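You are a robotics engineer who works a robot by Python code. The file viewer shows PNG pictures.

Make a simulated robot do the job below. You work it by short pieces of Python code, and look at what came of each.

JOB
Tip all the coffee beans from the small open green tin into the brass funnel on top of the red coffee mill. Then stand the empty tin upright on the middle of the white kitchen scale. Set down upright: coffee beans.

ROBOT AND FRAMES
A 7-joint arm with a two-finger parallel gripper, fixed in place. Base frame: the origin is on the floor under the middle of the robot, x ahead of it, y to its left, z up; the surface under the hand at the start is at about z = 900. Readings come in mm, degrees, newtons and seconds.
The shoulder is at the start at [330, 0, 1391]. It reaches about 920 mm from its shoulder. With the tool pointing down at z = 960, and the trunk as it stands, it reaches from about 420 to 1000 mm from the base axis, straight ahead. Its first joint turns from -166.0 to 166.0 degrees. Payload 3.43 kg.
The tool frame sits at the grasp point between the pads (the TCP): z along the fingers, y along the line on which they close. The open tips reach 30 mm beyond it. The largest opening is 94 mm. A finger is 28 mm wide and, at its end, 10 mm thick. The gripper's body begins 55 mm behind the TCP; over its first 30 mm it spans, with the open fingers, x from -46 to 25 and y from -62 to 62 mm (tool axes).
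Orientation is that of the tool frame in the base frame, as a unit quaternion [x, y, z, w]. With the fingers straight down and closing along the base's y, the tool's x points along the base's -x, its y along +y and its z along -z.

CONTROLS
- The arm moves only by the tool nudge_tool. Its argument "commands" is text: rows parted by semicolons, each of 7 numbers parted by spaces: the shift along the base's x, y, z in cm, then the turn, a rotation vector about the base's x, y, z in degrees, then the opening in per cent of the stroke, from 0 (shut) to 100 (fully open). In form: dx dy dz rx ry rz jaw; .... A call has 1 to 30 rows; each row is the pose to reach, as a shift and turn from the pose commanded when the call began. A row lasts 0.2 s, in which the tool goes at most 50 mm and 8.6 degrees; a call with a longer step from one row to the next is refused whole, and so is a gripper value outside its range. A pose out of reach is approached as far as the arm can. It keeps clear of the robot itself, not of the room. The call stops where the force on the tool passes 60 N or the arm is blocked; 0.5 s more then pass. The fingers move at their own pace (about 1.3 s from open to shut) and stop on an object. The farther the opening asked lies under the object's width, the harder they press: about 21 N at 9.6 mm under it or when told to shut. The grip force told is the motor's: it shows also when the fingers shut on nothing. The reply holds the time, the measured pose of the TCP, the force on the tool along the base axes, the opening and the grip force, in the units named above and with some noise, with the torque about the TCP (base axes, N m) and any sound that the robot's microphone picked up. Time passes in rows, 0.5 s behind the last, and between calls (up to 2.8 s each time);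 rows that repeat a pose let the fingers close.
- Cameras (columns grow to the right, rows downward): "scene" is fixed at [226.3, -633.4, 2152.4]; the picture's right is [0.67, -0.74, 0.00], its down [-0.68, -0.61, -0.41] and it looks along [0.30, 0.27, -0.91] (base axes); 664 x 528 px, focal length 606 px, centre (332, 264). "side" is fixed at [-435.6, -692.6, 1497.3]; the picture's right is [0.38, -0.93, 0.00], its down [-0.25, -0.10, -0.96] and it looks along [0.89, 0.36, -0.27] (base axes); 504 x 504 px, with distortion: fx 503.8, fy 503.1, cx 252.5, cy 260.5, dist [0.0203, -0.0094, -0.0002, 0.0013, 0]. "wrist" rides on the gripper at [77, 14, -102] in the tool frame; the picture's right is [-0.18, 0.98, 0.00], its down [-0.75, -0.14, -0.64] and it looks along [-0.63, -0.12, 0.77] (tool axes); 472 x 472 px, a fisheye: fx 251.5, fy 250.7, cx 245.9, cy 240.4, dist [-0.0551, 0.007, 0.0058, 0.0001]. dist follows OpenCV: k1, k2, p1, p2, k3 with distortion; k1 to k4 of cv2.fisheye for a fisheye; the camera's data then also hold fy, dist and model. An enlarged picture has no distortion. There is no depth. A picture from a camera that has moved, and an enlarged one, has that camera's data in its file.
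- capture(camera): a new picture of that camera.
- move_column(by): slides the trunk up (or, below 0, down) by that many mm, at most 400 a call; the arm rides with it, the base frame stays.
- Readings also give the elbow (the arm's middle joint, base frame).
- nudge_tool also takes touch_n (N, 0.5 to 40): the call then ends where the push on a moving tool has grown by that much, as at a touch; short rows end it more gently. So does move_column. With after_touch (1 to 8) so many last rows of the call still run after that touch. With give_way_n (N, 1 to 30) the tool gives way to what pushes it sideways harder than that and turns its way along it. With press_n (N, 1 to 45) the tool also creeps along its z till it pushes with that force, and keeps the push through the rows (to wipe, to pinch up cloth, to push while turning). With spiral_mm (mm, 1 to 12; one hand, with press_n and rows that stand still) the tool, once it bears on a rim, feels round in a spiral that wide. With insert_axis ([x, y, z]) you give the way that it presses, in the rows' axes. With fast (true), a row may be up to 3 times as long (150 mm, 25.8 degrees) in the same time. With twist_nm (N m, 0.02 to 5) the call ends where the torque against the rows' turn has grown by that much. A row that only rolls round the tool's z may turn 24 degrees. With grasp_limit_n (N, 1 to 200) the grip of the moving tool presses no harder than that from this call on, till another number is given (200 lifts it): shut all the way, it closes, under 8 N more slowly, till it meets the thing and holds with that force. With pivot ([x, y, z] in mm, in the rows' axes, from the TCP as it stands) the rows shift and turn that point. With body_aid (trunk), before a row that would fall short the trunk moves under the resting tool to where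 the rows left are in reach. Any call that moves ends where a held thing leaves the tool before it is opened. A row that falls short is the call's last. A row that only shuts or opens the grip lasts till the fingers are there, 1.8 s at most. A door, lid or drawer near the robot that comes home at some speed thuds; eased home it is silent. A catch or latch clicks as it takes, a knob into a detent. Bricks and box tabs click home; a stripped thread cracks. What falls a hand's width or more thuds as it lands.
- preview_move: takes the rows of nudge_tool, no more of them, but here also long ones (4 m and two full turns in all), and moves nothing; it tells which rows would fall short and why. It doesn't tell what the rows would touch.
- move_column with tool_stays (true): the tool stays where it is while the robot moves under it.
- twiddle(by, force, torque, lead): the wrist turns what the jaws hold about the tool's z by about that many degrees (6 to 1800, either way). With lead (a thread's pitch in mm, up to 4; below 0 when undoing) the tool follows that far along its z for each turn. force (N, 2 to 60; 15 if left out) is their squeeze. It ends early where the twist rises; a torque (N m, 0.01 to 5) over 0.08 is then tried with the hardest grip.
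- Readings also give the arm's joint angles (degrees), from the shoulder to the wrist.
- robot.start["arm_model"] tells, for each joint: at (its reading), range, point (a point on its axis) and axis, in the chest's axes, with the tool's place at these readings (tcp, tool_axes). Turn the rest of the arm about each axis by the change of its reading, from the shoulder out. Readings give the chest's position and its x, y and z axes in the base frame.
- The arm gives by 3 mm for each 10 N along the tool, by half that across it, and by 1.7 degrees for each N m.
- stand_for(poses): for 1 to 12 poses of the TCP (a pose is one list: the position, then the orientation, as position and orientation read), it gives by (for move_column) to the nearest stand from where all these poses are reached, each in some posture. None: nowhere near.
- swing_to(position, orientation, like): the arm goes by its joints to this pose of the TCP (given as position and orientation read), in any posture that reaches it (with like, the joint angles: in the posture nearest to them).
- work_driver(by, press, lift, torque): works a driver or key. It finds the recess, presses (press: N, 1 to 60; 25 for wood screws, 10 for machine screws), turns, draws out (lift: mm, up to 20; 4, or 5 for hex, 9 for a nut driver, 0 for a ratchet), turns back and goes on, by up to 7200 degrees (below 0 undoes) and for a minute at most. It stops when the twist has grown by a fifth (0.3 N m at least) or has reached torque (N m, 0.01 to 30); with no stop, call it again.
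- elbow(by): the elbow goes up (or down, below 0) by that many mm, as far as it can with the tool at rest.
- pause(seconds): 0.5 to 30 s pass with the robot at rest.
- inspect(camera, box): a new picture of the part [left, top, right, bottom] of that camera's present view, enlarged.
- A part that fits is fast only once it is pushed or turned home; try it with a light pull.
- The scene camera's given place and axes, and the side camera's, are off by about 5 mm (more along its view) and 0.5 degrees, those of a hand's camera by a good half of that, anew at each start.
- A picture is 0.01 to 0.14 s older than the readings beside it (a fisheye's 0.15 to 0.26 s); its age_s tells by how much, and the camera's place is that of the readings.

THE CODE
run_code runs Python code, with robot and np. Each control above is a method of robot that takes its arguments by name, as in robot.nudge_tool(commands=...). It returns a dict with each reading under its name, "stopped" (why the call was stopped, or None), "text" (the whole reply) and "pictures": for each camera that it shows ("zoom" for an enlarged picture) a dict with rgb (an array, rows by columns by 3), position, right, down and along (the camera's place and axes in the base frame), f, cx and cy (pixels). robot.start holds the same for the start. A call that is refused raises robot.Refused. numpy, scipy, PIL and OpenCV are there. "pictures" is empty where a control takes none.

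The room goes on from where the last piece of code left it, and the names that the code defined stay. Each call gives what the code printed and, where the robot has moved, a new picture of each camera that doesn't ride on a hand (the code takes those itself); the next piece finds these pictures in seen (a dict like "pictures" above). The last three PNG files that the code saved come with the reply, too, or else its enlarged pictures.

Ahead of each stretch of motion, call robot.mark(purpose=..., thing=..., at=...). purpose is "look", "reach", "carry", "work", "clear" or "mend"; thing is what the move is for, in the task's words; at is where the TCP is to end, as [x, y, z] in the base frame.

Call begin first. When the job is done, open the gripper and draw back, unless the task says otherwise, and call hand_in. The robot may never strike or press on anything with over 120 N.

Request:
begin()

```text
The code runs in /workdir/runs/start0.
time_s: 0.0
position: [400.6, -276.6, 1544.9]
orientation: [-0.002, 1.0, -0.001, 0.0]
wrist_force: [-0.4, 0.1, -0.3]
wrist_torque: [-0.01, 0.01, 0.04]
gripper_width: 93.8
grasp_force: 0.0
joint angles: [9.4, 119.6, 37.2, 118.9, 34.5, 111.5, 25.2]
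elbow: [630.8, -72.5, 1599.0]
trunk travel left (down, up): [-586.0, 24.0]
chest position: [330.7, 1.7, 1391.5]
chest axes: [[1.0, 0.0004, -0.0002], [-0.0004, 1.0, 0.0], [0.0002, 0.0, 1.0]]
at 0 s; pictures: scene, side
```

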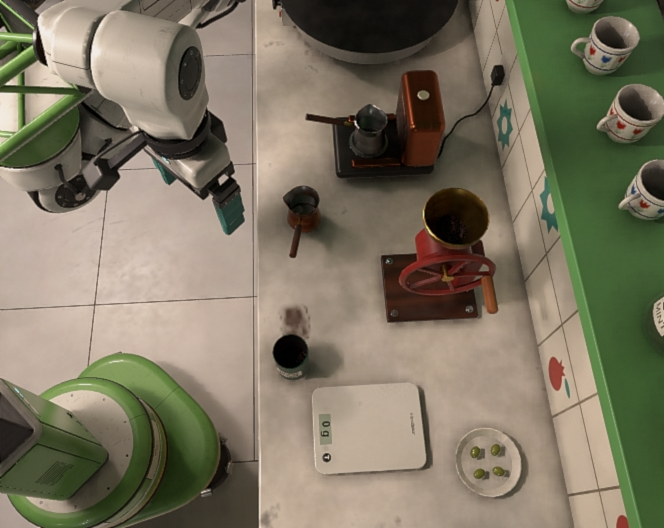

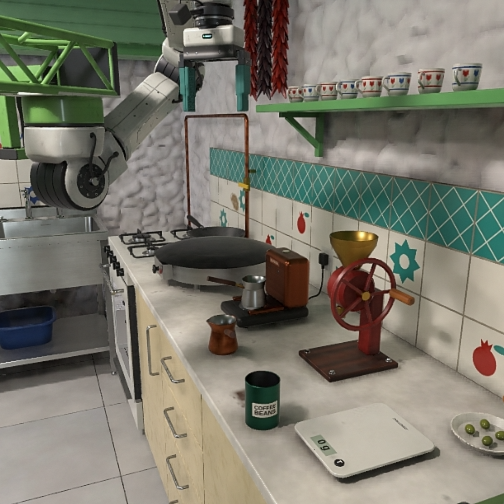

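```python
from PIL import Image
import cv2
print(robot.start.keys())
print(robot.start['arm_model'])
for k,p in robot.start['pictures'].items():
    print(k,{a:b for a,b in p.items() if a!='rgb'})
z1=robot.inspect(camera='scene',box=[240,300,350,410])
z2=robot.inspect(camera='side',box=[215,355,305,445])
z3=robot.capture(camera='wrist')
print(z1['text'])
for i,z in enumerate([z1,z2,z3]):
    p=list(z['pictures'].values())[0]
    print({a:b for a,b in p.items() if a!='rgb'},p['rgb'].shape)
    Image.fromarray(p['rgb']).save(f'z{i}.png')
```

```text
dict_keys(['stopped', 'text', 'time_s', 'position', 'orientation', 'wrist_force', 'wrist_torque', 'gripper_width', 'grasp_force', 'joint angles', 'elbow', 'trunk travel left (down, up)', 'chest position', 'chest axes', 'pictures', 'arm_model'])
{'at': [9.42, 119.61, 37.22, 118.92, 34.53, 111.51, 25.19], 'range': [[-164.0, 164.0], [-66.0, 124.0], [-147.0, 147.0], [2.0, 147.0], [-164.0, 164.0], [-115.0, 115.0], [-172.0, 172.0]], 'point': [[-0.2, 0.0, 100.3], [-0.2, 0.0, 0.3], [95.2, -15.8, 55.3], [299.7, -72.7, 209.6], [230.5, -128.8, 277.0], [69.9, -276.1, 359.2], [69.9, -276.3, 289.2]], 'axis': [[0.0002, 0.0, -1.0], [-0.1636, -0.9865, 0.0], [0.8576, -0.1422, 0.4942], [0.1647, -0.8345, -0.5259], [-0.8412, -0.3972, 0.367], [0.4277, -0.9039, 0.0018], [0.0005, -0.0017, -1.0]], 'slides': [False, False, False, False, False, False, False], 'tcp': [70.0, -276.5, 154.2], 'tool_axes': [[-1.0, -0.0023, -0.0005], [-0.0023, 1.0, -0.0018], [0.0005, -0.0017, -1.0]]}
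scene {'position': array([ 226.3, -633.4, 2152.4]), 'right': array([ 0.6689, -0.7433,  0.    ]), 'down': array([-0.6787, -0.6108, -0.4077]), 'along': array([ 0.303 ,  0.2727, -0.9131]), 'f': 605.5, 'cx': 332.0, 'cy': 264.0, 'age_s': 0.059}
wrist {'position': array([ 324.3, -261.7, 1646.5]), 'right': array([ 0.1827,  0.9832, -0.0016]), 'down': array([ 0.7542, -0.1391,  0.6418]), 'along': array([ 0.6307, -0.1185, -0.7669]), 'f': 251.5, 'cx': 245.9, 'cy': 240.4, 'fy': 250.7, 'dist': array([-0.0551,  0.007 ,  0.0058,  0.0001]), 'model': 'fisheye', 'age_s': 0.177}
side {'position': array([-435.6, -692.6, 1497.3]), 'right': array([ 0.3759, -0.9267,  0.    ]), 'down': array([-0.2505, -0.1016, -0.9628]), 'along': array([ 0.8922,  0.3619, -0.2703]), 'f': 503.8, 'cx': 252.5, 'cy': 260.5, 'fy': 503.1, 'dist': array([ 0.0203, -0.0094, -0.0002,  0.0013,  0.    ]), 'model': 'radial', 'age_s': 0.087}
4.80 times; it has an f, cx and cy of its own
{'position': array([ 226.3, -633.4, 2152.4]), 'right': array([ 0.6689, -0.7433,  0.    ]), 'down': array([-0.6787, -0.6108, -0.4077]), 'along': array([ 0.303 ,  0.2727, -0.9131]), 'f': 2906.3, 'cx': 509.6, 'cy': -172.8, 'age_s': 0.059} (528, 664, 3)
{'position': array([-435.6, -692.6, 1497.3]), 'right': array([ 0.3759, -0.9267,  0.    ]), 'down': array([-0.2505, -0.1016, -0.9628]), 'along': array([ 0.8922,  0.3619, -0.2703]), 'f': 2822.7, 'cx': 210.2, 'cy': -529.5, 'age_s': 0.087} (504, 504, 3)
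{'position': array([ 324.3, -261.7, 1646.5]), 'right': array([ 0.1827,  0.9832, -0.0016]), 'down': array([ 0.7542, -0.1391,  0.6418]), 'along': array([ 0.6307, -0.1185, -0.7669]), 'f': 251.5, 'cx': 245.9, 'cy': 240.4, 'fy': 250.7, 'dist': array([-0.0551,  0.007 ,  0.0058,  0.0001]), 'model': 'fisheye', 'age_s': 0.177} (472, 472, 3)
at 0 s; pictures: z0.png, z1.png, z2.png
```

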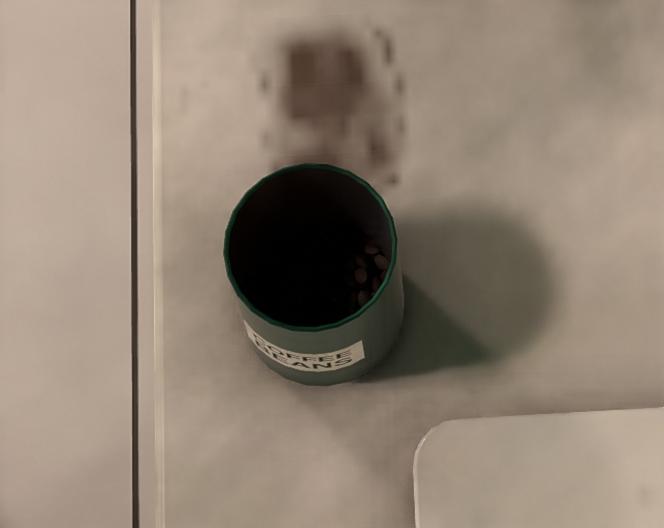

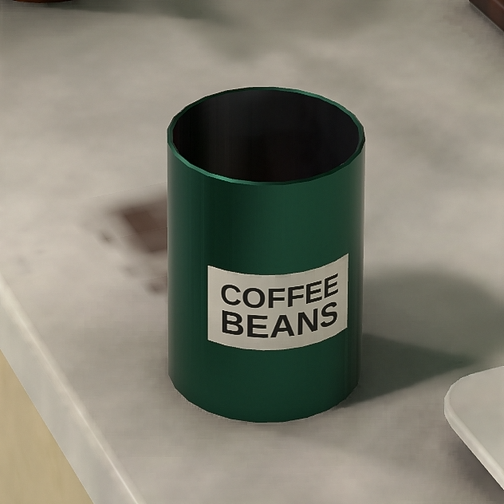

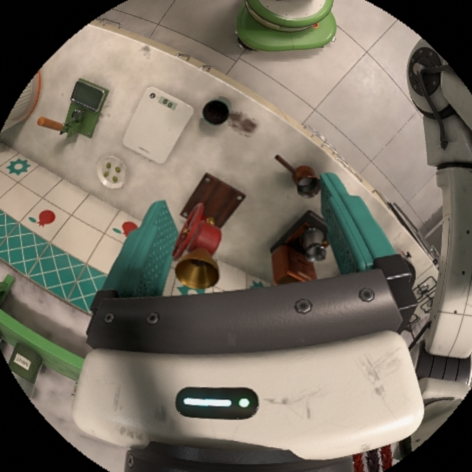

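```python
def pic(z): return list(z['pictures'].values())[0]
tin_sc,tin_sd,w0=pic(z1),pic(z2),pic(z3)
mill_sc=pic(robot.inspect(camera='scene',box=[370,175,520,330]))
mill_sd=pic(robot.inspect(camera='side',box=[280,220,440,390]))
fun_sd=pic(robot.inspect(camera='side',box=[310,215,400,305]))
for i,p in enumerate([mill_sc,mill_sd,fun_sd]):
    print({a:b for a,b in p.items() if a!='rgb'},p['rgb'].shape)
    Image.fromarray(p['rgb']).save(f'z{i}.png')
```

```text
{'position': array([ 226.3, -633.4, 2152.4]), 'right': array([ 0.6689, -0.7433,  0.    ]), 'down': array([-0.6787, -0.6108, -0.4077]), 'along': array([ 0.303 ,  0.2727, -0.9131]), 'f': 2062.5, 'cx': -52.9, 'cy': 303.2, 'age_s': 0.059} (528, 664, 3)
{'position': array([-435.6, -692.6, 1497.3]), 'right': array([ 0.3759, -0.9267,  0.    ]), 'down': array([-0.2505, -0.1016, -0.9628]), 'along': array([ 0.8922,  0.3619, -0.2703]), 'f': 1492.6, 'cx': -65.3, 'cy': 120.1, 'age_s': 0.087} (504, 504, 3)
{'position': array([-435.6, -692.6, 1497.3]), 'right': array([ 0.3759, -0.9267,  0.    ]), 'down': array([-0.2505, -0.1016, -0.9628]), 'along': array([ 0.8922,  0.3619, -0.2703]), 'f': 2820.2, 'cx': -320.5, 'cy': 254.7, 'age_s': 0.087} (504, 504, 3)
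at 0 s; pictures: z0.png, z1.png, z2.png
```

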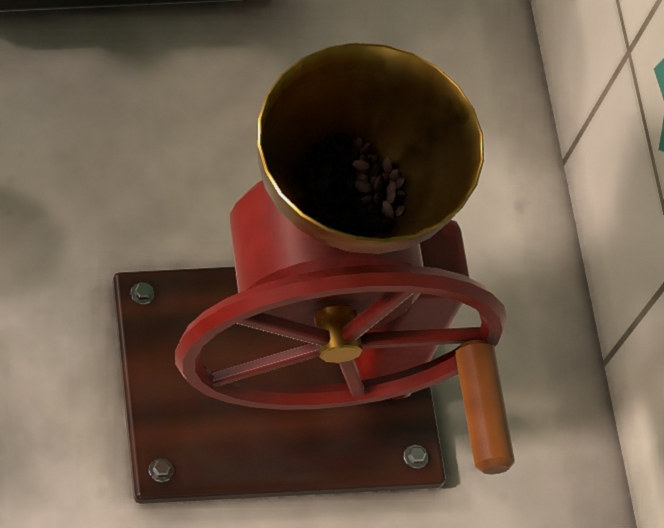

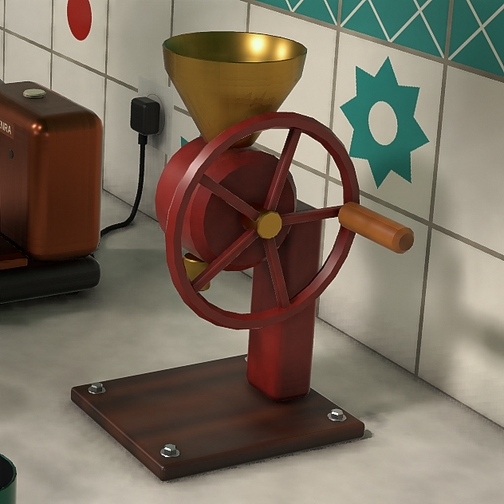

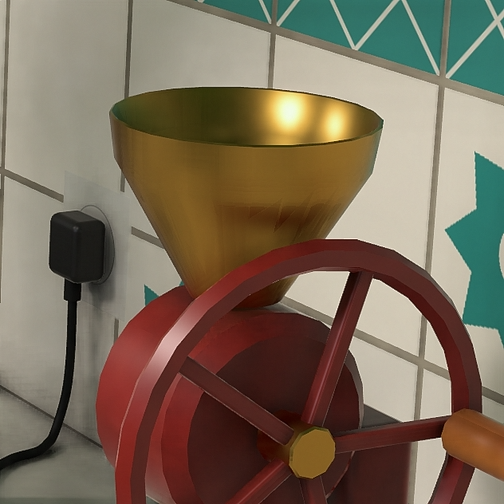

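```python
from scipy.spatial.transform import Rotation as R
from scipy.optimize import least_squares
np.set_printoptions(precision=1,suppress=True)
def ray(p,u,v):
    if 'dist' in p:
        K=np.array([[p['f'],0,p['cx']],[0,p['fy'],p['cy']],[0,0,1.]])
        pt=np.array([[[u,v]]],float)
        if p['model']=='fisheye': x,y=cv2.fisheye.undistortPoints(pt,K,np.array(p['dist'],float))[0,0]
        else: x,y=cv2.undistortPoints(pt,K,np.array(p['dist'],float))[0,0]
    else: x,y=(u-p['cx'])/p['f'],(v-p['cy'])/p['f']
    d=p['along']+x*p['right']+y*p['down']
    return np.array(p['position'],float),d/np.linalg.norm(d)
def proj(p,X):
    X=np.atleast_2d(X)-p['position']
    c=np.stack([X@p['right'],X@p['down'],X@p['along']],1)
    if 'dist' in p:
        K=np.array([[p['f'],0,p['cx']],[0,p['fy'],p['cy']],[0,0,1.]])
        if p['model']=='fisheye': return cv2.fisheye.projectPoints(c[None],np.zeros(3),np.zeros(3),K,np.array(p['dist'],float))[0][0]
        return cv2.projectPoints(c,np.zeros(3),np.zeros(3),K,np.array(p['dist'],float))[0][:,0]
    return np.stack([c[:,0]/c[:,2]*p['f']+p['cx'],c[:,1]/c[:,2]*p['f']+p['cy']],1)
def tri(*obs):
    A=np.zeros((3,3));b=np.zeros(3);rs=[]
    for p,u,v in obs:
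        o,d=ray(p,u,v);M=np.eye(3)-np.outer(d,d);A+=M;b+=M@o;rs.append((o,M))
    X=np.linalg.solve(A,b)
    return X,[round(float(np.linalg.norm(M@(X-o))),1) for o,M in rs]
def onz(p,u,v,z):
    o,d=ray(p,u,v);return o+d*(z-o[2])/d[2]
print('tin rim',tri((tin_sc,311,247),(tin_sd,266,136)))
print('funnel rim',tri((mill_sc,371,142),(fun_sd,247,116)))
print('hub',tri((mill_sc,341,353),(fun_sd,313,454)))
print('bolt1',tri((mill_sc,142,293),(mill_sd,96,386)))
print('bolt2',tri((mill_sc,161,469),(mill_sd,170,449)))
print('bolt3',tri((mill_sc,416,456),(mill_sd,337,413)))
print('handle end',tri((mill_sc,495,466),(mill_sd,405,240)))
sc_sc=pic(robot.inspect(camera='scene',box=[295,365,445,490]))
sc_sd=pic(robot.inspect(camera='side',box=[285,360,445,504]))
for i,p in enumerate([sc_sc,sc_sd]):
    Image.fromarray(p['rgb']).save(f'z{i}.png')
g=(255*(tin_sc['rgb']/255.)**0.4).astype(np.uint8)
Image.fromarray(g[140:400,190:440]).resize((750,780),Image.LANCZOS).save('z2.png')
```

```text
tin rim (array([ 418. , -360.2,  992.6]), [7.5, 7.5])
funnel rim (array([ 744.1, -466.6, 1229.5]), [8.8, 8.8])
hub (array([ 701.3, -509.7, 1096.4]), [9.1, 9.1])
bolt1 (array([ 727.9, -364.2,  918.9]), [9.0, 9.0])
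bolt2 (array([ 642.5, -450.9,  917.1]), [8.9, 8.9])
bolt3 (array([ 757.1, -566.5,  917.2]), [9.7, 9.7])
handle end (array([ 703.6, -612.4, 1097.3]), [9.2, 9.2])
at 0 s; pictures: z0.png, z1.png, z2.png
```

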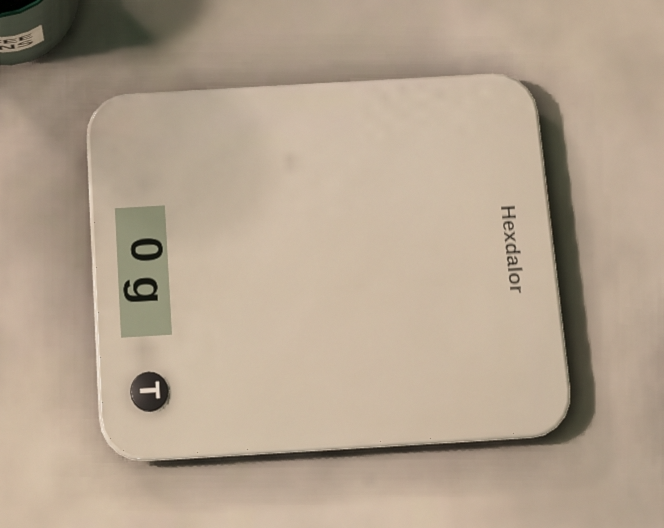

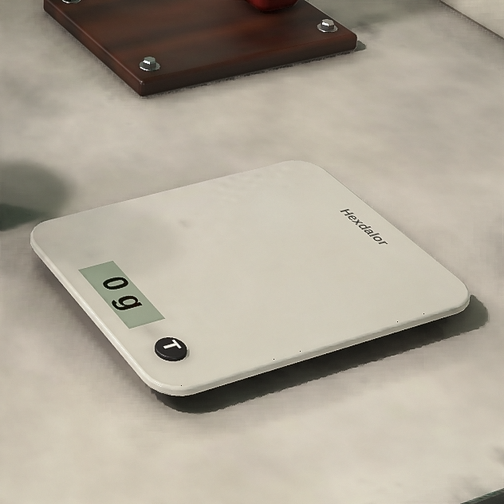

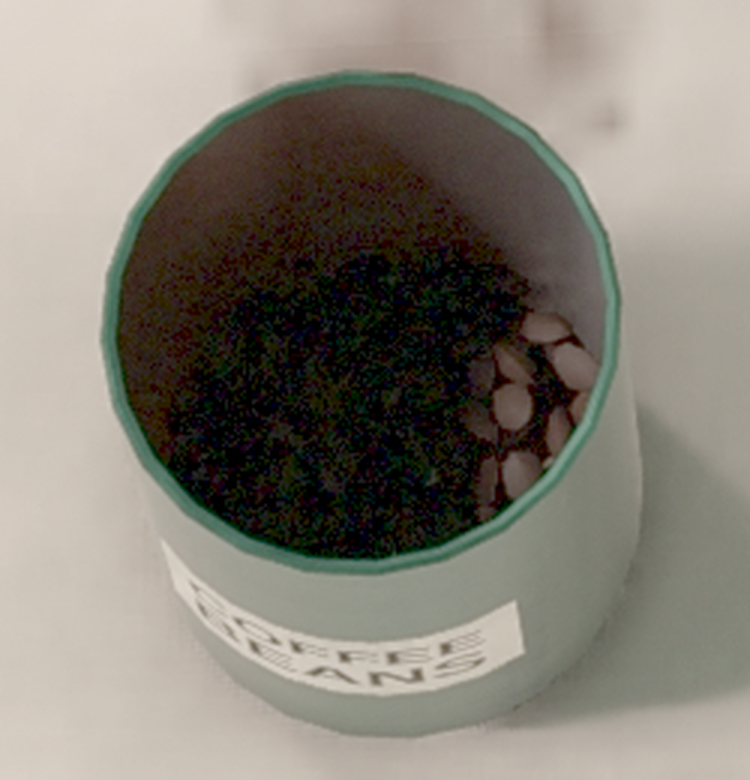

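```python
w_sc=pic(robot.inspect(camera='wrist',box=[110,75,210,175]))
w_tin=pic(robot.inspect(camera='wrist',box=[178,75,258,155]))
w_mill=pic(robot.inspect(camera='wrist',box=[145,165,275,295]))
for i,p in enumerate([w_sc,w_tin,w_mill]):
    print({a:b for a,b in p.items() if a!='rgb'},p['rgb'].shape)
    Image.fromarray(p['rgb']).resize((944,944),Image.LANCZOS).save(f'z{i}.png')
```

```text
{'position': array([ 324.3, -261.7, 1646.5]), 'right': array([ 0.2,  1. , -0. ]), 'down': array([ 0.8, -0.1,  0.6]), 'along': array([ 0.6, -0.1, -0.8]), 'f': 699.5, 'cx': 558.2, 'cy': 660.8, 'age_s': 0.177} (472, 472, 3)
{'position': array([ 324.3, -261.7, 1646.5]), 'right': array([ 0.2,  1. , -0. ]), 'down': array([ 0.8, -0.1,  0.6]), 'along': array([ 0.6, -0.1, -0.8]), 'f': 993.8, 'cx': 376.0, 'cy': 827.0, 'age_s': 0.177} (472, 472, 3)
{'position': array([ 324.3, -261.7, 1646.5]), 'right': array([ 0.2,  1. , -0. ]), 'down': array([ 0.8, -0.1,  0.6]), 'along': array([ 0.6, -0.1, -0.8]), 'f': 825.3, 'cx': 369.9, 'cy': 275.5, 'age_s': 0.177} (472, 472, 3)
at 0 s; pictures: z0.png, z1.png, z2.png
```

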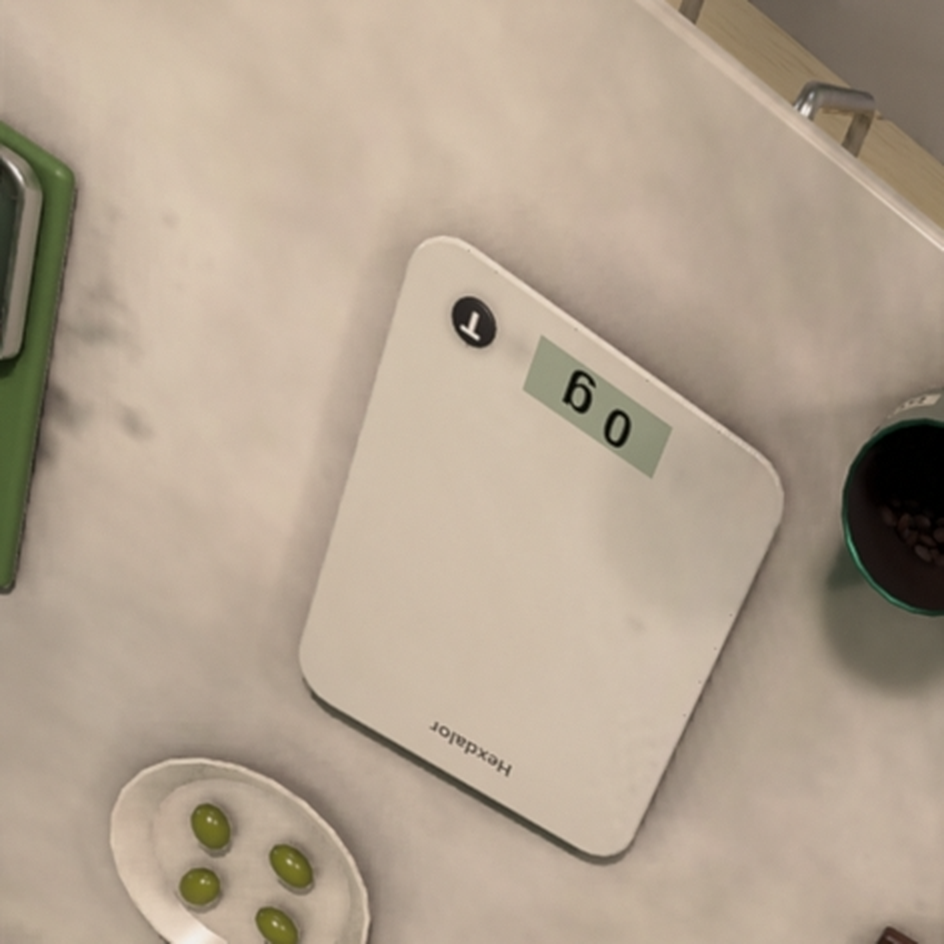

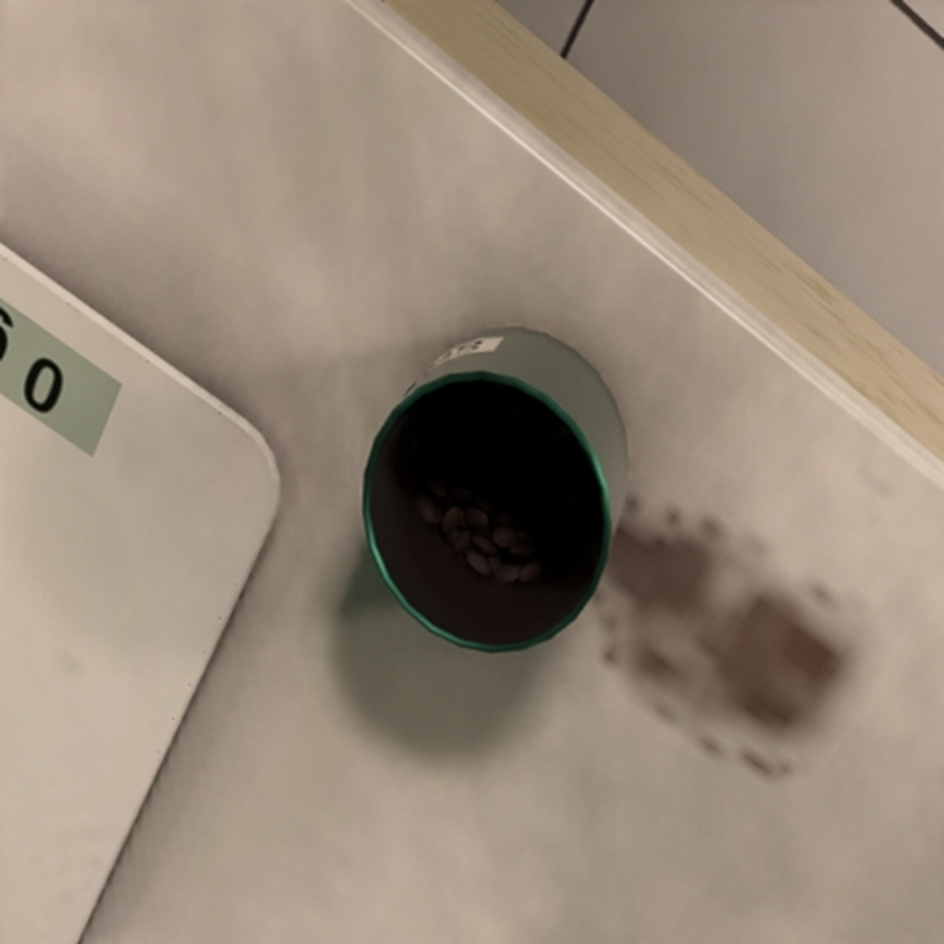

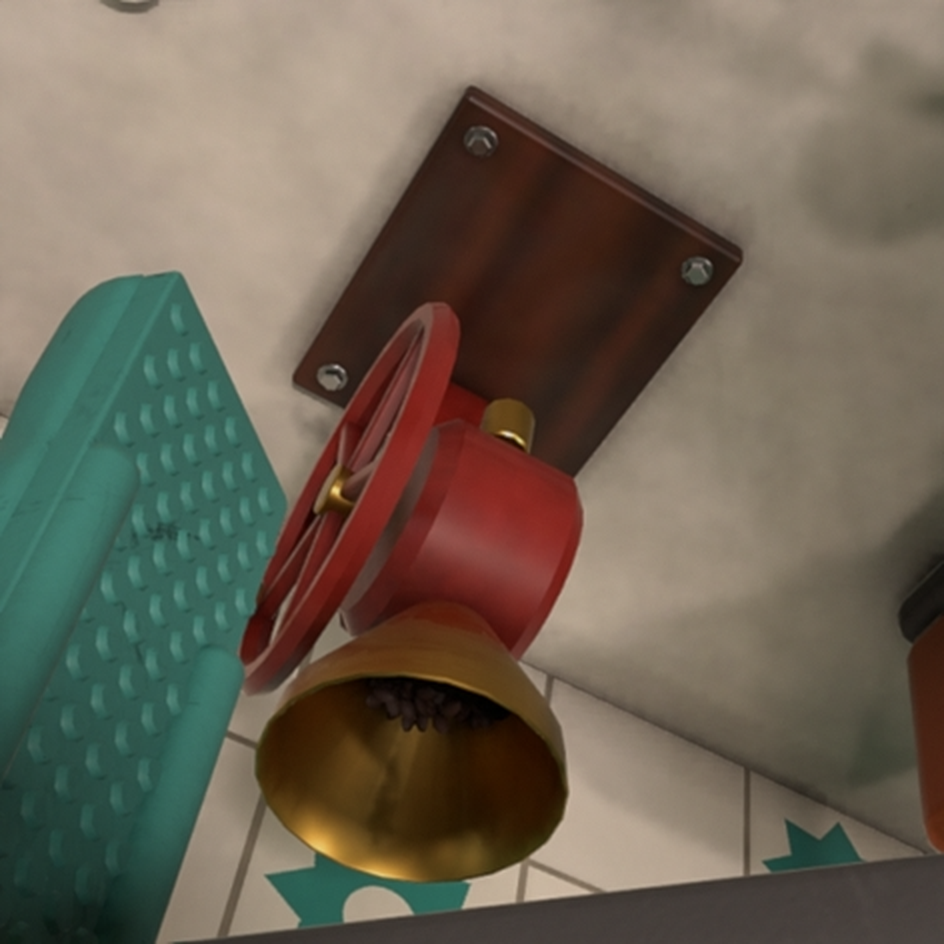

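```python
g_sc=pic(robot.inspect(camera='scene',box=[135,130,265,245]))
g_sd=pic(robot.inspect(camera='side',box=[165,25,265,125]))
g_w=pic(robot.inspect(camera='wrist',box=[80,100,420,440]))
for i,p in enumerate([g_sc,g_sd,g_w]):
    print({a:b for a,b in p.items() if a!='rgb'},p['rgb'].shape)
    h,w=p['rgb'].shape[:2]
    Image.fromarray(p['rgb']).resize((2*w,2*h),Image.LANCZOS).save(f'z{i}.png')
```

```text
{'position': array([ 226.3, -633.4, 2152.4]), 'right': array([ 0.7, -0.7,  0. ]), 'down': array([-0.7, -0.6, -0.4]), 'along': array([ 0.3,  0.3, -0.9]), 'f': 2779.9, 'cx': 938.1, 'cy': 615.2, 'age_s': 0.059} (528, 664, 3)
{'position': array([-435.6, -692.6, 1497.3]), 'right': array([ 0.4, -0.9,  0. ]), 'down': array([-0.3, -0.1, -1. ]), 'along': array([ 0.9,  0.4, -0.3]), 'f': 2543.5, 'cx': 441.1, 'cy': 1186.8, 'age_s': 0.087} (504, 504, 3)
{'position': array([ 324.3, -261.7, 1646.5]), 'right': array([ 0.2,  1. , -0. ]), 'down': array([ 0.8, -0.1,  0.6]), 'along': array([ 0.6, -0.1, -0.8]), 'f': 187.9, 'cx': 225.9, 'cy': 173.0, 'age_s': 0.177} (472, 472, 3)
at 0 s; pictures: z0.png, z1.png, z2.png
```

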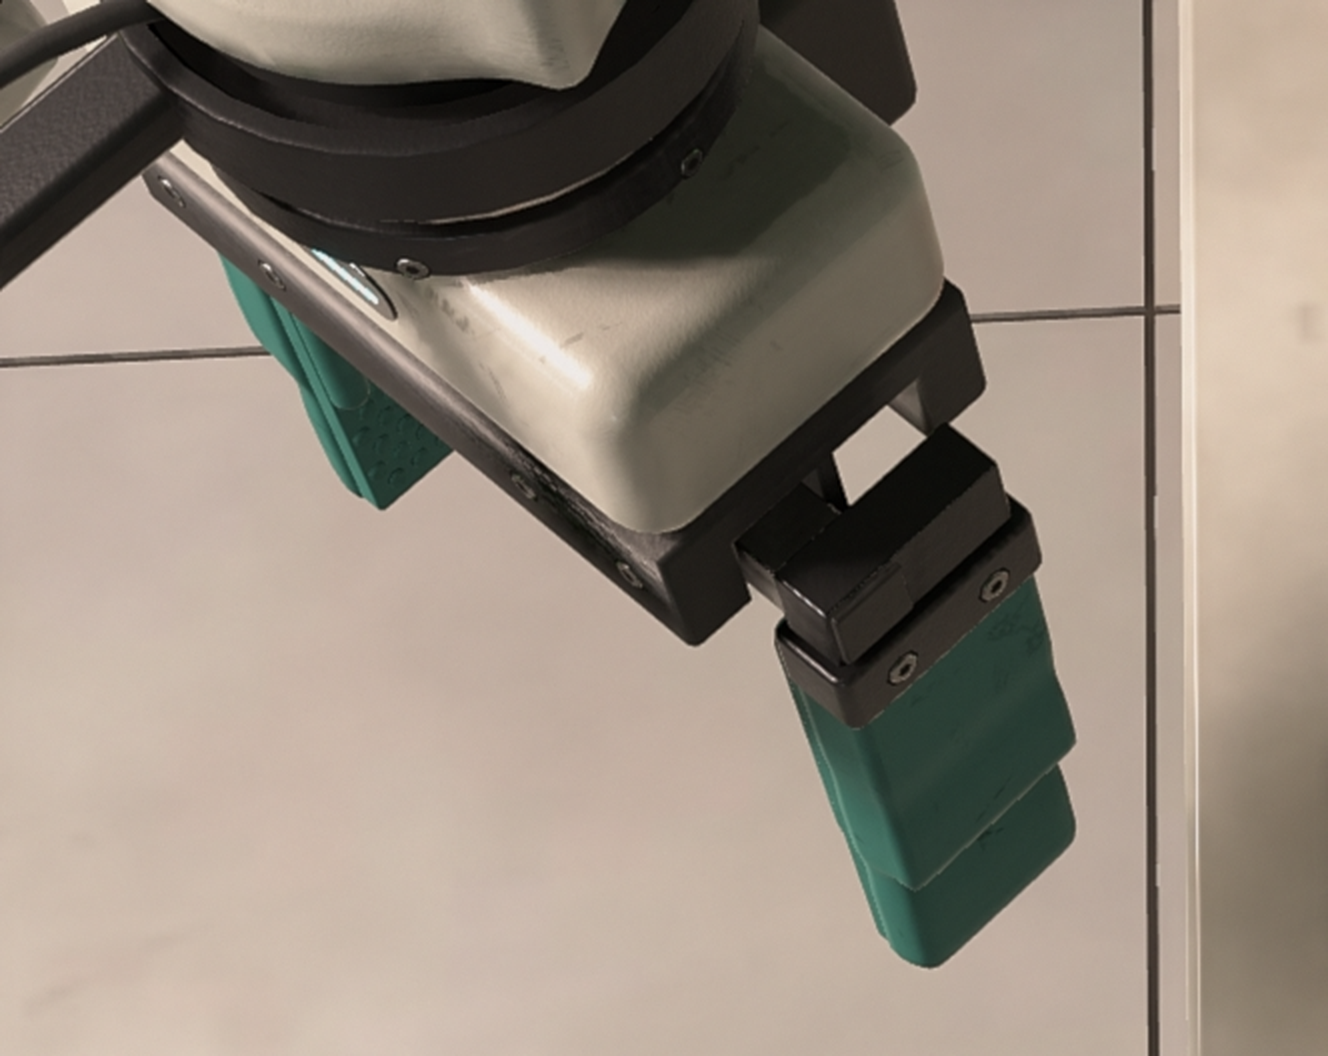

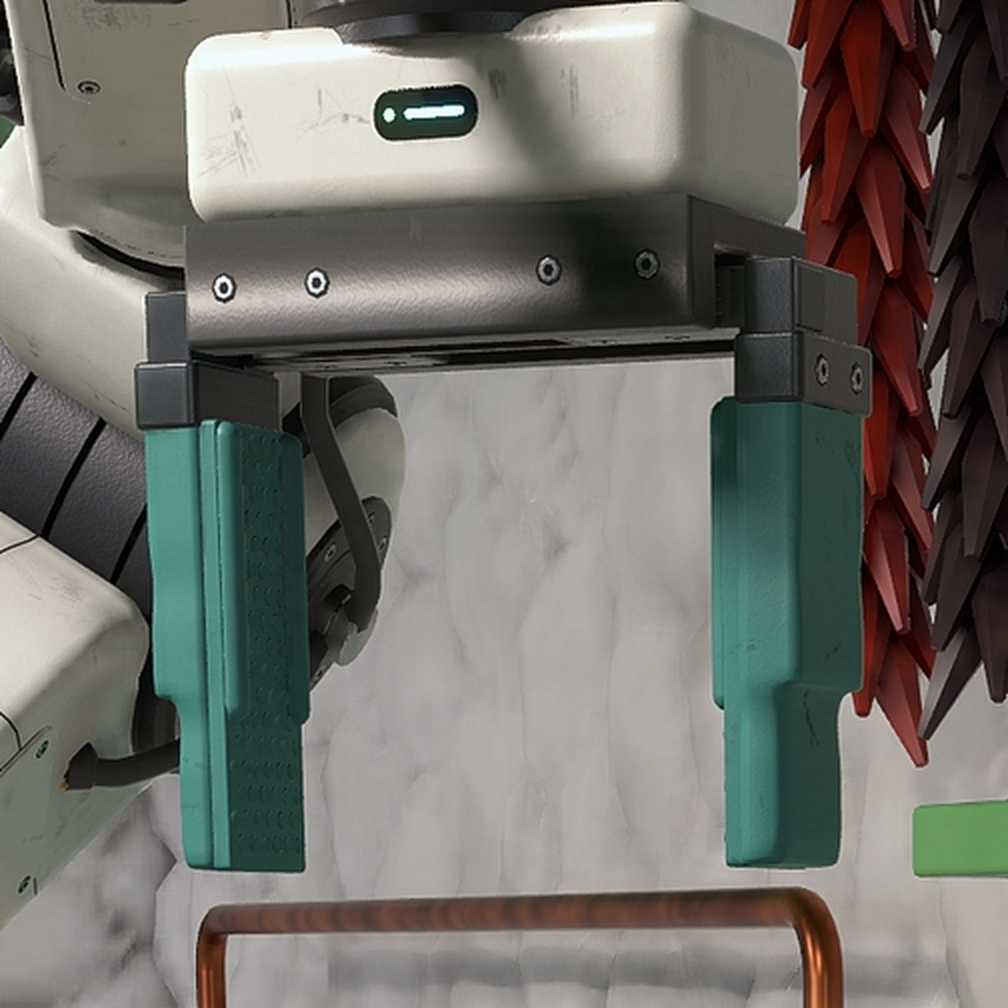

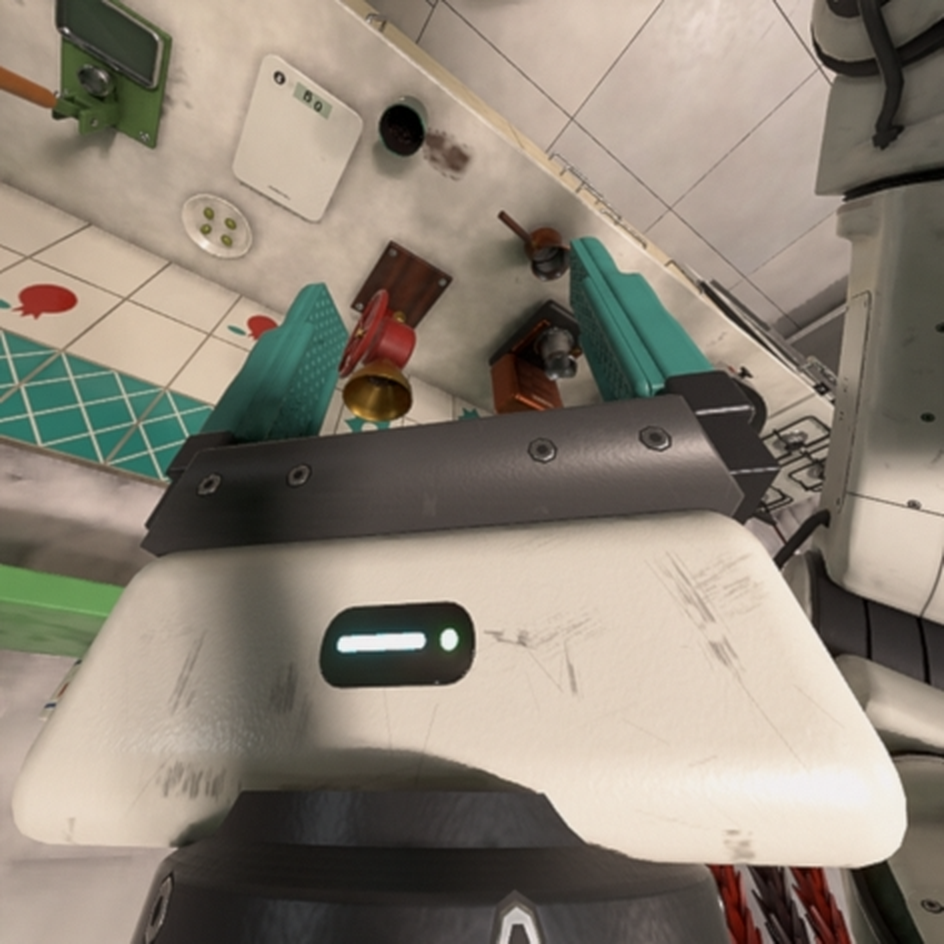

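```python
P0=np.array(robot.start['position']);R0=R.from_quat(robot.start['orientation'])
am=robot.start['arm_model']
for p in (tin_sc,mill_sc,sc_sc,g_sc): p['cam']=0
for p in (tin_sd,mill_sd,fun_sd,sc_sd,g_sd): p['cam']=1
for p in (w_sc,w_tin,w_mill,g_w,w0): p['cam']=2
S0=robot.start['pictures']['scene'];S0['cam']=0
D0=robot.start['pictures']['side'];D0['cam']=1
def corr(p,C):
    c=C[p['cam']];q=dict(p)
    M=np.stack([p['right'],p['down'],p['along']],1)
    q['position']=p['position']+M@c[:3]
    M2=M@R.from_rotvec(np.radians(c[3:])).as_matrix()
    q['right'],q['down'],q['along']=M2.T
    return q
h=lambda p,u,v:(p,u/2,v/2)
pts={
'b1':[(mill_sc,142,293),(mill_sd,96,385),h(w_mill,697,272)],
'b2':[(mill_sc,161,470),(mill_sd,170,448),h(w_mill,481,143)],
'b3':[(mill_sc,416,457),(mill_sd,337,412),h(w_mill,331,379)],
'A':[(sc_sc,115,208),(sc_sd,78,268),h(w_sc,672,428)],
'B':[(sc_sc,165,205.5),(sc_sd,110,260),h(w_sc,653,478)],
'C':[(sc_sc,172,334),(sc_sd,164,318),h(w_sc,523,388)],
'D':[(sc_sc,121.5,337.5),(sc_sd,130,328),h(w_sc,542,335)],
'T':[(sc_sc,149,391),(sc_sd,171,347),h(w_sc,473,323)],
'hub':[(mill_sc,341,353),(fun_sd,313,454)],
}
scr=[[h(g_sd,224,288),h(g_sc,171,191),h(g_w,655,438)],[h(g_sd,316,283),h(g_sc,271,275),h(g_w,541,450)],[h(g_sd,548,269),h(g_sc,524,486),h(g_w,299,475)],[h(g_sd,645,264),h(g_sc,629,574),h(g_w,208,484)]]
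tips=[((14,47,30),[h(g_sc,383,511),h(g_sd,229,870),h(g_w,571,239)]),((14,-47,30),[h(g_sd,725,866),h(w_mill,178,270)]),((-14,-47,30),[h(w_mill,288,500)]),((-14,47,30),[h(g_sd,305,872)])]
tinrim=[(tin_sc,u,v) for u,v in [(224,250),(398,243),(312,163),(312,331)]]+[(tin_sd,u,v) for u,v in [(167,134),(365,136),(266,86.5),(266,185)]]+[h(w_tin,u,v) for u,v in [(363,500),(612,525),(475,371),(497,653)]]
funrim=[(mill_sc,u,v) for u,v in [(257,135),(485,152),(362,43),(380,241)]]+[(fun_sd,u,v) for u,v in [(110,112),(384,122),(247,86.5),(247,146.5)]]+[h(w_mill,u,v) for u,v in [(256,765),(568,790),(425,882),(400,674)]]
tinbot=[(tin_sd,u,v) for u,v in [(263,422),(195,406),(335,405)]]+[(tin_sc,322,385)]+[h(w_tin,515,326),h(w_tin,600,375)]
names=list(pts)
th=np.linspace(0,2*np.pi,721);circ=np.stack([np.cos(th),np.sin(th),0*th],1)
def cdist(q,c,r,u,v):
    uv=proj(q,c+r*circ);d=uv-[u,v];i=np.argmin((d[:-1]**2).sum(1));t=uv[i+1]-uv[i];t/=np.linalg.norm(t)
    return d[i,0]*t[1]-d[i,1]*t[0]
extra=[]
def res(x):
    C=x[:18].reshape(3,6);r=[]
    r+=list((C/np.array([[4,4,7,.4,.4,.4],[4,4,7,.4,.4,.4],[2.5,2.5,4,.25,.25,.25]])).ravel())
    sx,sz,y1,y2=x[18:22]
    for y,obs in zip([y1,y2,-y2,-y1],scr):
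        X=P0+R0.apply([sx,y,sz])
        for p,u,v in obs:r+=list((proj(corr(p,C),X)[0]-[u,v])/1.5)
    for t,obs in tips:
        X=P0+R0.apply(t)
        for p,u,v in obs:r+=list((proj(corr(p,C),X)[0]-[u,v])/(1.0*p['f']/np.linalg.norm(X-p['position'])))
    for p,u,v in tinrim:r.append(cdist(corr(p,C),x[22:25],x[25],u,v))
    for p,u,v in funrim:r.append(cdist(corr(p,C),x[26:29],x[29],u,v))
    for p,u,v in tinbot:r.append(cdist(corr(p,C),np.array([x[22],x[23],x[30]]),x[25],u,v)/2)
    XS=x[31:].reshape(-1,3)
    for n,X in zip(names,XS):
        for p,u,v in pts[n]:r+=list(proj(corr(p,C),X)[0]-[u,v])
    r+=[(XS[0,2]-XS[1,2])/.3,(XS[0,2]-XS[2,2])/.3]+[(XS[3,2]-XS[i,2])/.3 for i in (4,5,6)]
    return np.array(r)
x0=np.r_[np.zeros(18),25,-62,39,21,418,-360,992,36,744,-466,1229,58,900,np.concatenate([tri(*pts[n])[0] for n in names])]
s=least_squares(res,x0,loss='soft_l1');x=s.x;C=x[:18].reshape(3,6)
np.set_printoptions(precision=2,suppress=True,linewidth=150)
sd=np.sqrt(np.diag(np.linalg.inv(s.jac.T@s.jac)))
print(C);print('screws',x[18:22]);print('tin',x[22:26],x[30],sd[22:26]);print('fun',x[26:30],sd[26:30])
for n,X in zip(names,x[31:].reshape(-1,3)):print(n,X)
print(s.fun)
```

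```text
[[ 2.42  1.35 -1.87  0.08  0.29  0.08]
 [ 0.11 -7.25  7.97 -0.01 -0.37 -0.1 ]
 [ 1.57 -3.2   0.18 -0.   -0.31 -0.14]]
screws [ 24.14 -63.15  38.98  21.42]
tin [ 421.22 -359.97  999.74   35.46] 905.4418351221444 [1.76 1.57 3.72 0.27]
fun [ 746.9  -464.31 1234.96   57.14] [3.01 1.91 2.43 0.43]
b1 [ 730.84 -363.31  925.56]
b2 [ 644.37 -450.24  925.52]
b3 [ 758.83 -564.97  925.57]
A [ 377.04 -472.89  924.46]
B [ 393.42 -489.24  924.43]
C [ 351.64 -531.25  924.42]
D [ 335.18 -515.1   924.44]
T [ 325.88 -540.75  925.99]
hub [ 703.46 -508.33 1102.7 ]
[ 0.61  0.34 -0.27  0.21  0.73  0.2   0.03 -1.81  1.14 -0.02 -0.94 -0.25  0.63 -1.28  0.05 -0.   -1.23 -0.56 -0.39 -0.02  0.12  0.18  0.01 -0.14
 -0.12 -0.09  0.26  0.12  0.37 -0.17  0.03  0.23 -0.3  -0.29 -0.44  0.08  0.31  0.07 -0.08 -0.22  0.15  0.21 -0.08  0.71  0.35 -0.16 -0.95 -0.12
 -0.41 -0.2   0.23 -0.46  0.48  0.67  0.51 -0.15  0.2   0.11 -0.29 -0.3  -0.19  0.1   0.01  0.04  0.14  0.04  0.17  0.18  1.    0.72 -0.25 -0.43
  0.09 -0.06  0.47  0.6  -0.13 -0.69 -0.55 -0.82 -0.17  0.58 -0.22 -0.47  0.22 -0.13 -0.13 -0.22  0.28  0.44  0.02 -0.   -0.23 -0.28 -0.03 -0.21
 -0.78 -0.    0.12 -0.23 -0.24  0.27 -0.37 -0.1   0.25 -0.06  0.02  0.81  0.6  -0.07 -1.   -0.31  1.9  -0.11 -0.12  0.07 -0.66  0.17  0.45 -0.29
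  0.07  0.48  0.3   0.   -0.59 -0.09 -0.46 -0.05  0.43  0.11 -0.35 -0.08  0.09 -0.3   0.5   0.3  -0.43 -0.05  0.13 -0.04  0.11  0.13  0.08]
at 0 s; pictures: none, as the robot has not moved
```

```python
cc=lambda p:corr(p,C)
TIN=x[22:25].copy();FUN=x[26:29].copy()
q=cc(sc_sc)
edges={'L':[(88,150),(100,420)],'R':[(540,120),(568,380)],'T':[(130,93),(490,74)],'B':[(150,459),(530,436)]}
E={k:[onz(q,u,v,924.4) for u,v in e] for k,e in edges.items()}
for k in E:print(k,E[k])
a=np.array([1,-1,0])/2**.5;b=np.array([1,1,0])/2**.5
ua=[np.mean([p@a for p in E[k]]) for k in 'LR'];ub=[np.mean([p@b for p in E[k]]) for k in 'TB']
print(ua,ub);SC=np.mean(ua)*a+np.mean(ub)*b+[0,0,924.4];print('scale',SC)
ab=lambda X:np.array([X@a,X@b,X[2]])
print('tin',ab(TIN),'fun',ab(FUN),'scale',ab(SC))
s0=cc(S0);d0=cc(D0)
print('counter edge',ab(onz(s0,258,300,905)),ab(onz(s0,259,500,905)))
print('wall',ab(onz(cc(mill_sc),565,165,905)),ab(onz(cc(mill_sc),603,363,905)))
print('cezve',ab(tri((s0,302,200),(d0,222,320))[0]), 'handle end',ab(onz(s0,293,256,1000)))
# shelf edge
for z in (1450,1480,1500,1520):print(z,ab(onz(s0,510,0,z)),ab(onz(s0,636,528,z)),ab(onz(d0,257,105,z)))
print('wheel top',ab(tri((cc(mill_sc),345,272),(cc(fun_sd),335,245))[0]))
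print('hub',ab(x[-3:]))
print('shoulder',ab(np.array([330,0,1391.])))
Image.fromarray(D0['rgb']).resize((1008,1008),Image.LANCZOS).save('z0.png')
Image.fromarray(S0['rgb']).resize((1328,1056),Image.LANCZOS).save('z1.png')
Image.fromarray(w0['rgb']).resize((944,944),Image.LANCZOS).save('z2.png')
```

```text
L [array([ 388.51, -444.81,  924.4 ]), array([ 301.4 , -532.26,  924.4 ])]
R [array([ 544.06, -597.03,  924.4 ]), array([ 458.46, -681.4 ,  924.4 ])]
T [array([ 422.2 , -441.39,  924.4 ]), array([ 545.38, -565.1 ,  924.4 ])]
B [array([ 304.08, -560.7 ,  924.4 ]), array([ 427.47, -683.66,  924.4 ])]
[np.float64(589.3661610938834), np.float64(806.4364092963742)] [np.float64(-13.755803190443459), np.float64(-181.31017131589977)]
scale [ 424.52 -562.46  924.4 ]
tin [552.38  43.31 999.74] fun [ 856.45  199.82 1234.96] scale [697.9  -97.53 924.4 ]
counter edge [479.19 190.59 905.  ] [ 478.62 -220.45  905.  ]
wall [1074.95  349.07  905.  ] [1073.69  202.23  905.  ]
cezve [586.67 388.99 989.48] handle end [ 563.09  248.75 1000.  ]
1450 [ 938.11  467.28 1450.  ] [ 937.38 -301.13 1450.  ] [ -618.85 -2682.6   1450.  ]
1480 [ 924.13  434.99 1480.  ] [ 923.43 -300.65 1480.  ] [ -155.83 -1592.64  1480.  ]
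1500 [ 914.81  413.47 1500.  ] [ 914.13 -300.34 1500.  ] [ 152.84 -866.   1500.  ]
1520 [ 905.49  391.94 1520.  ] [ 904.83 -300.02 1520.  ] [ 461.52 -139.36 1520.  ]
wheel top [ 850.29  138.92 1195.36]
hub [ 856.87  137.98 1102.7 ]
shoulder [ 233.35  233.35 1391.  ]
at 0 s; pictures: z0.png, z1.png, z2.png
```

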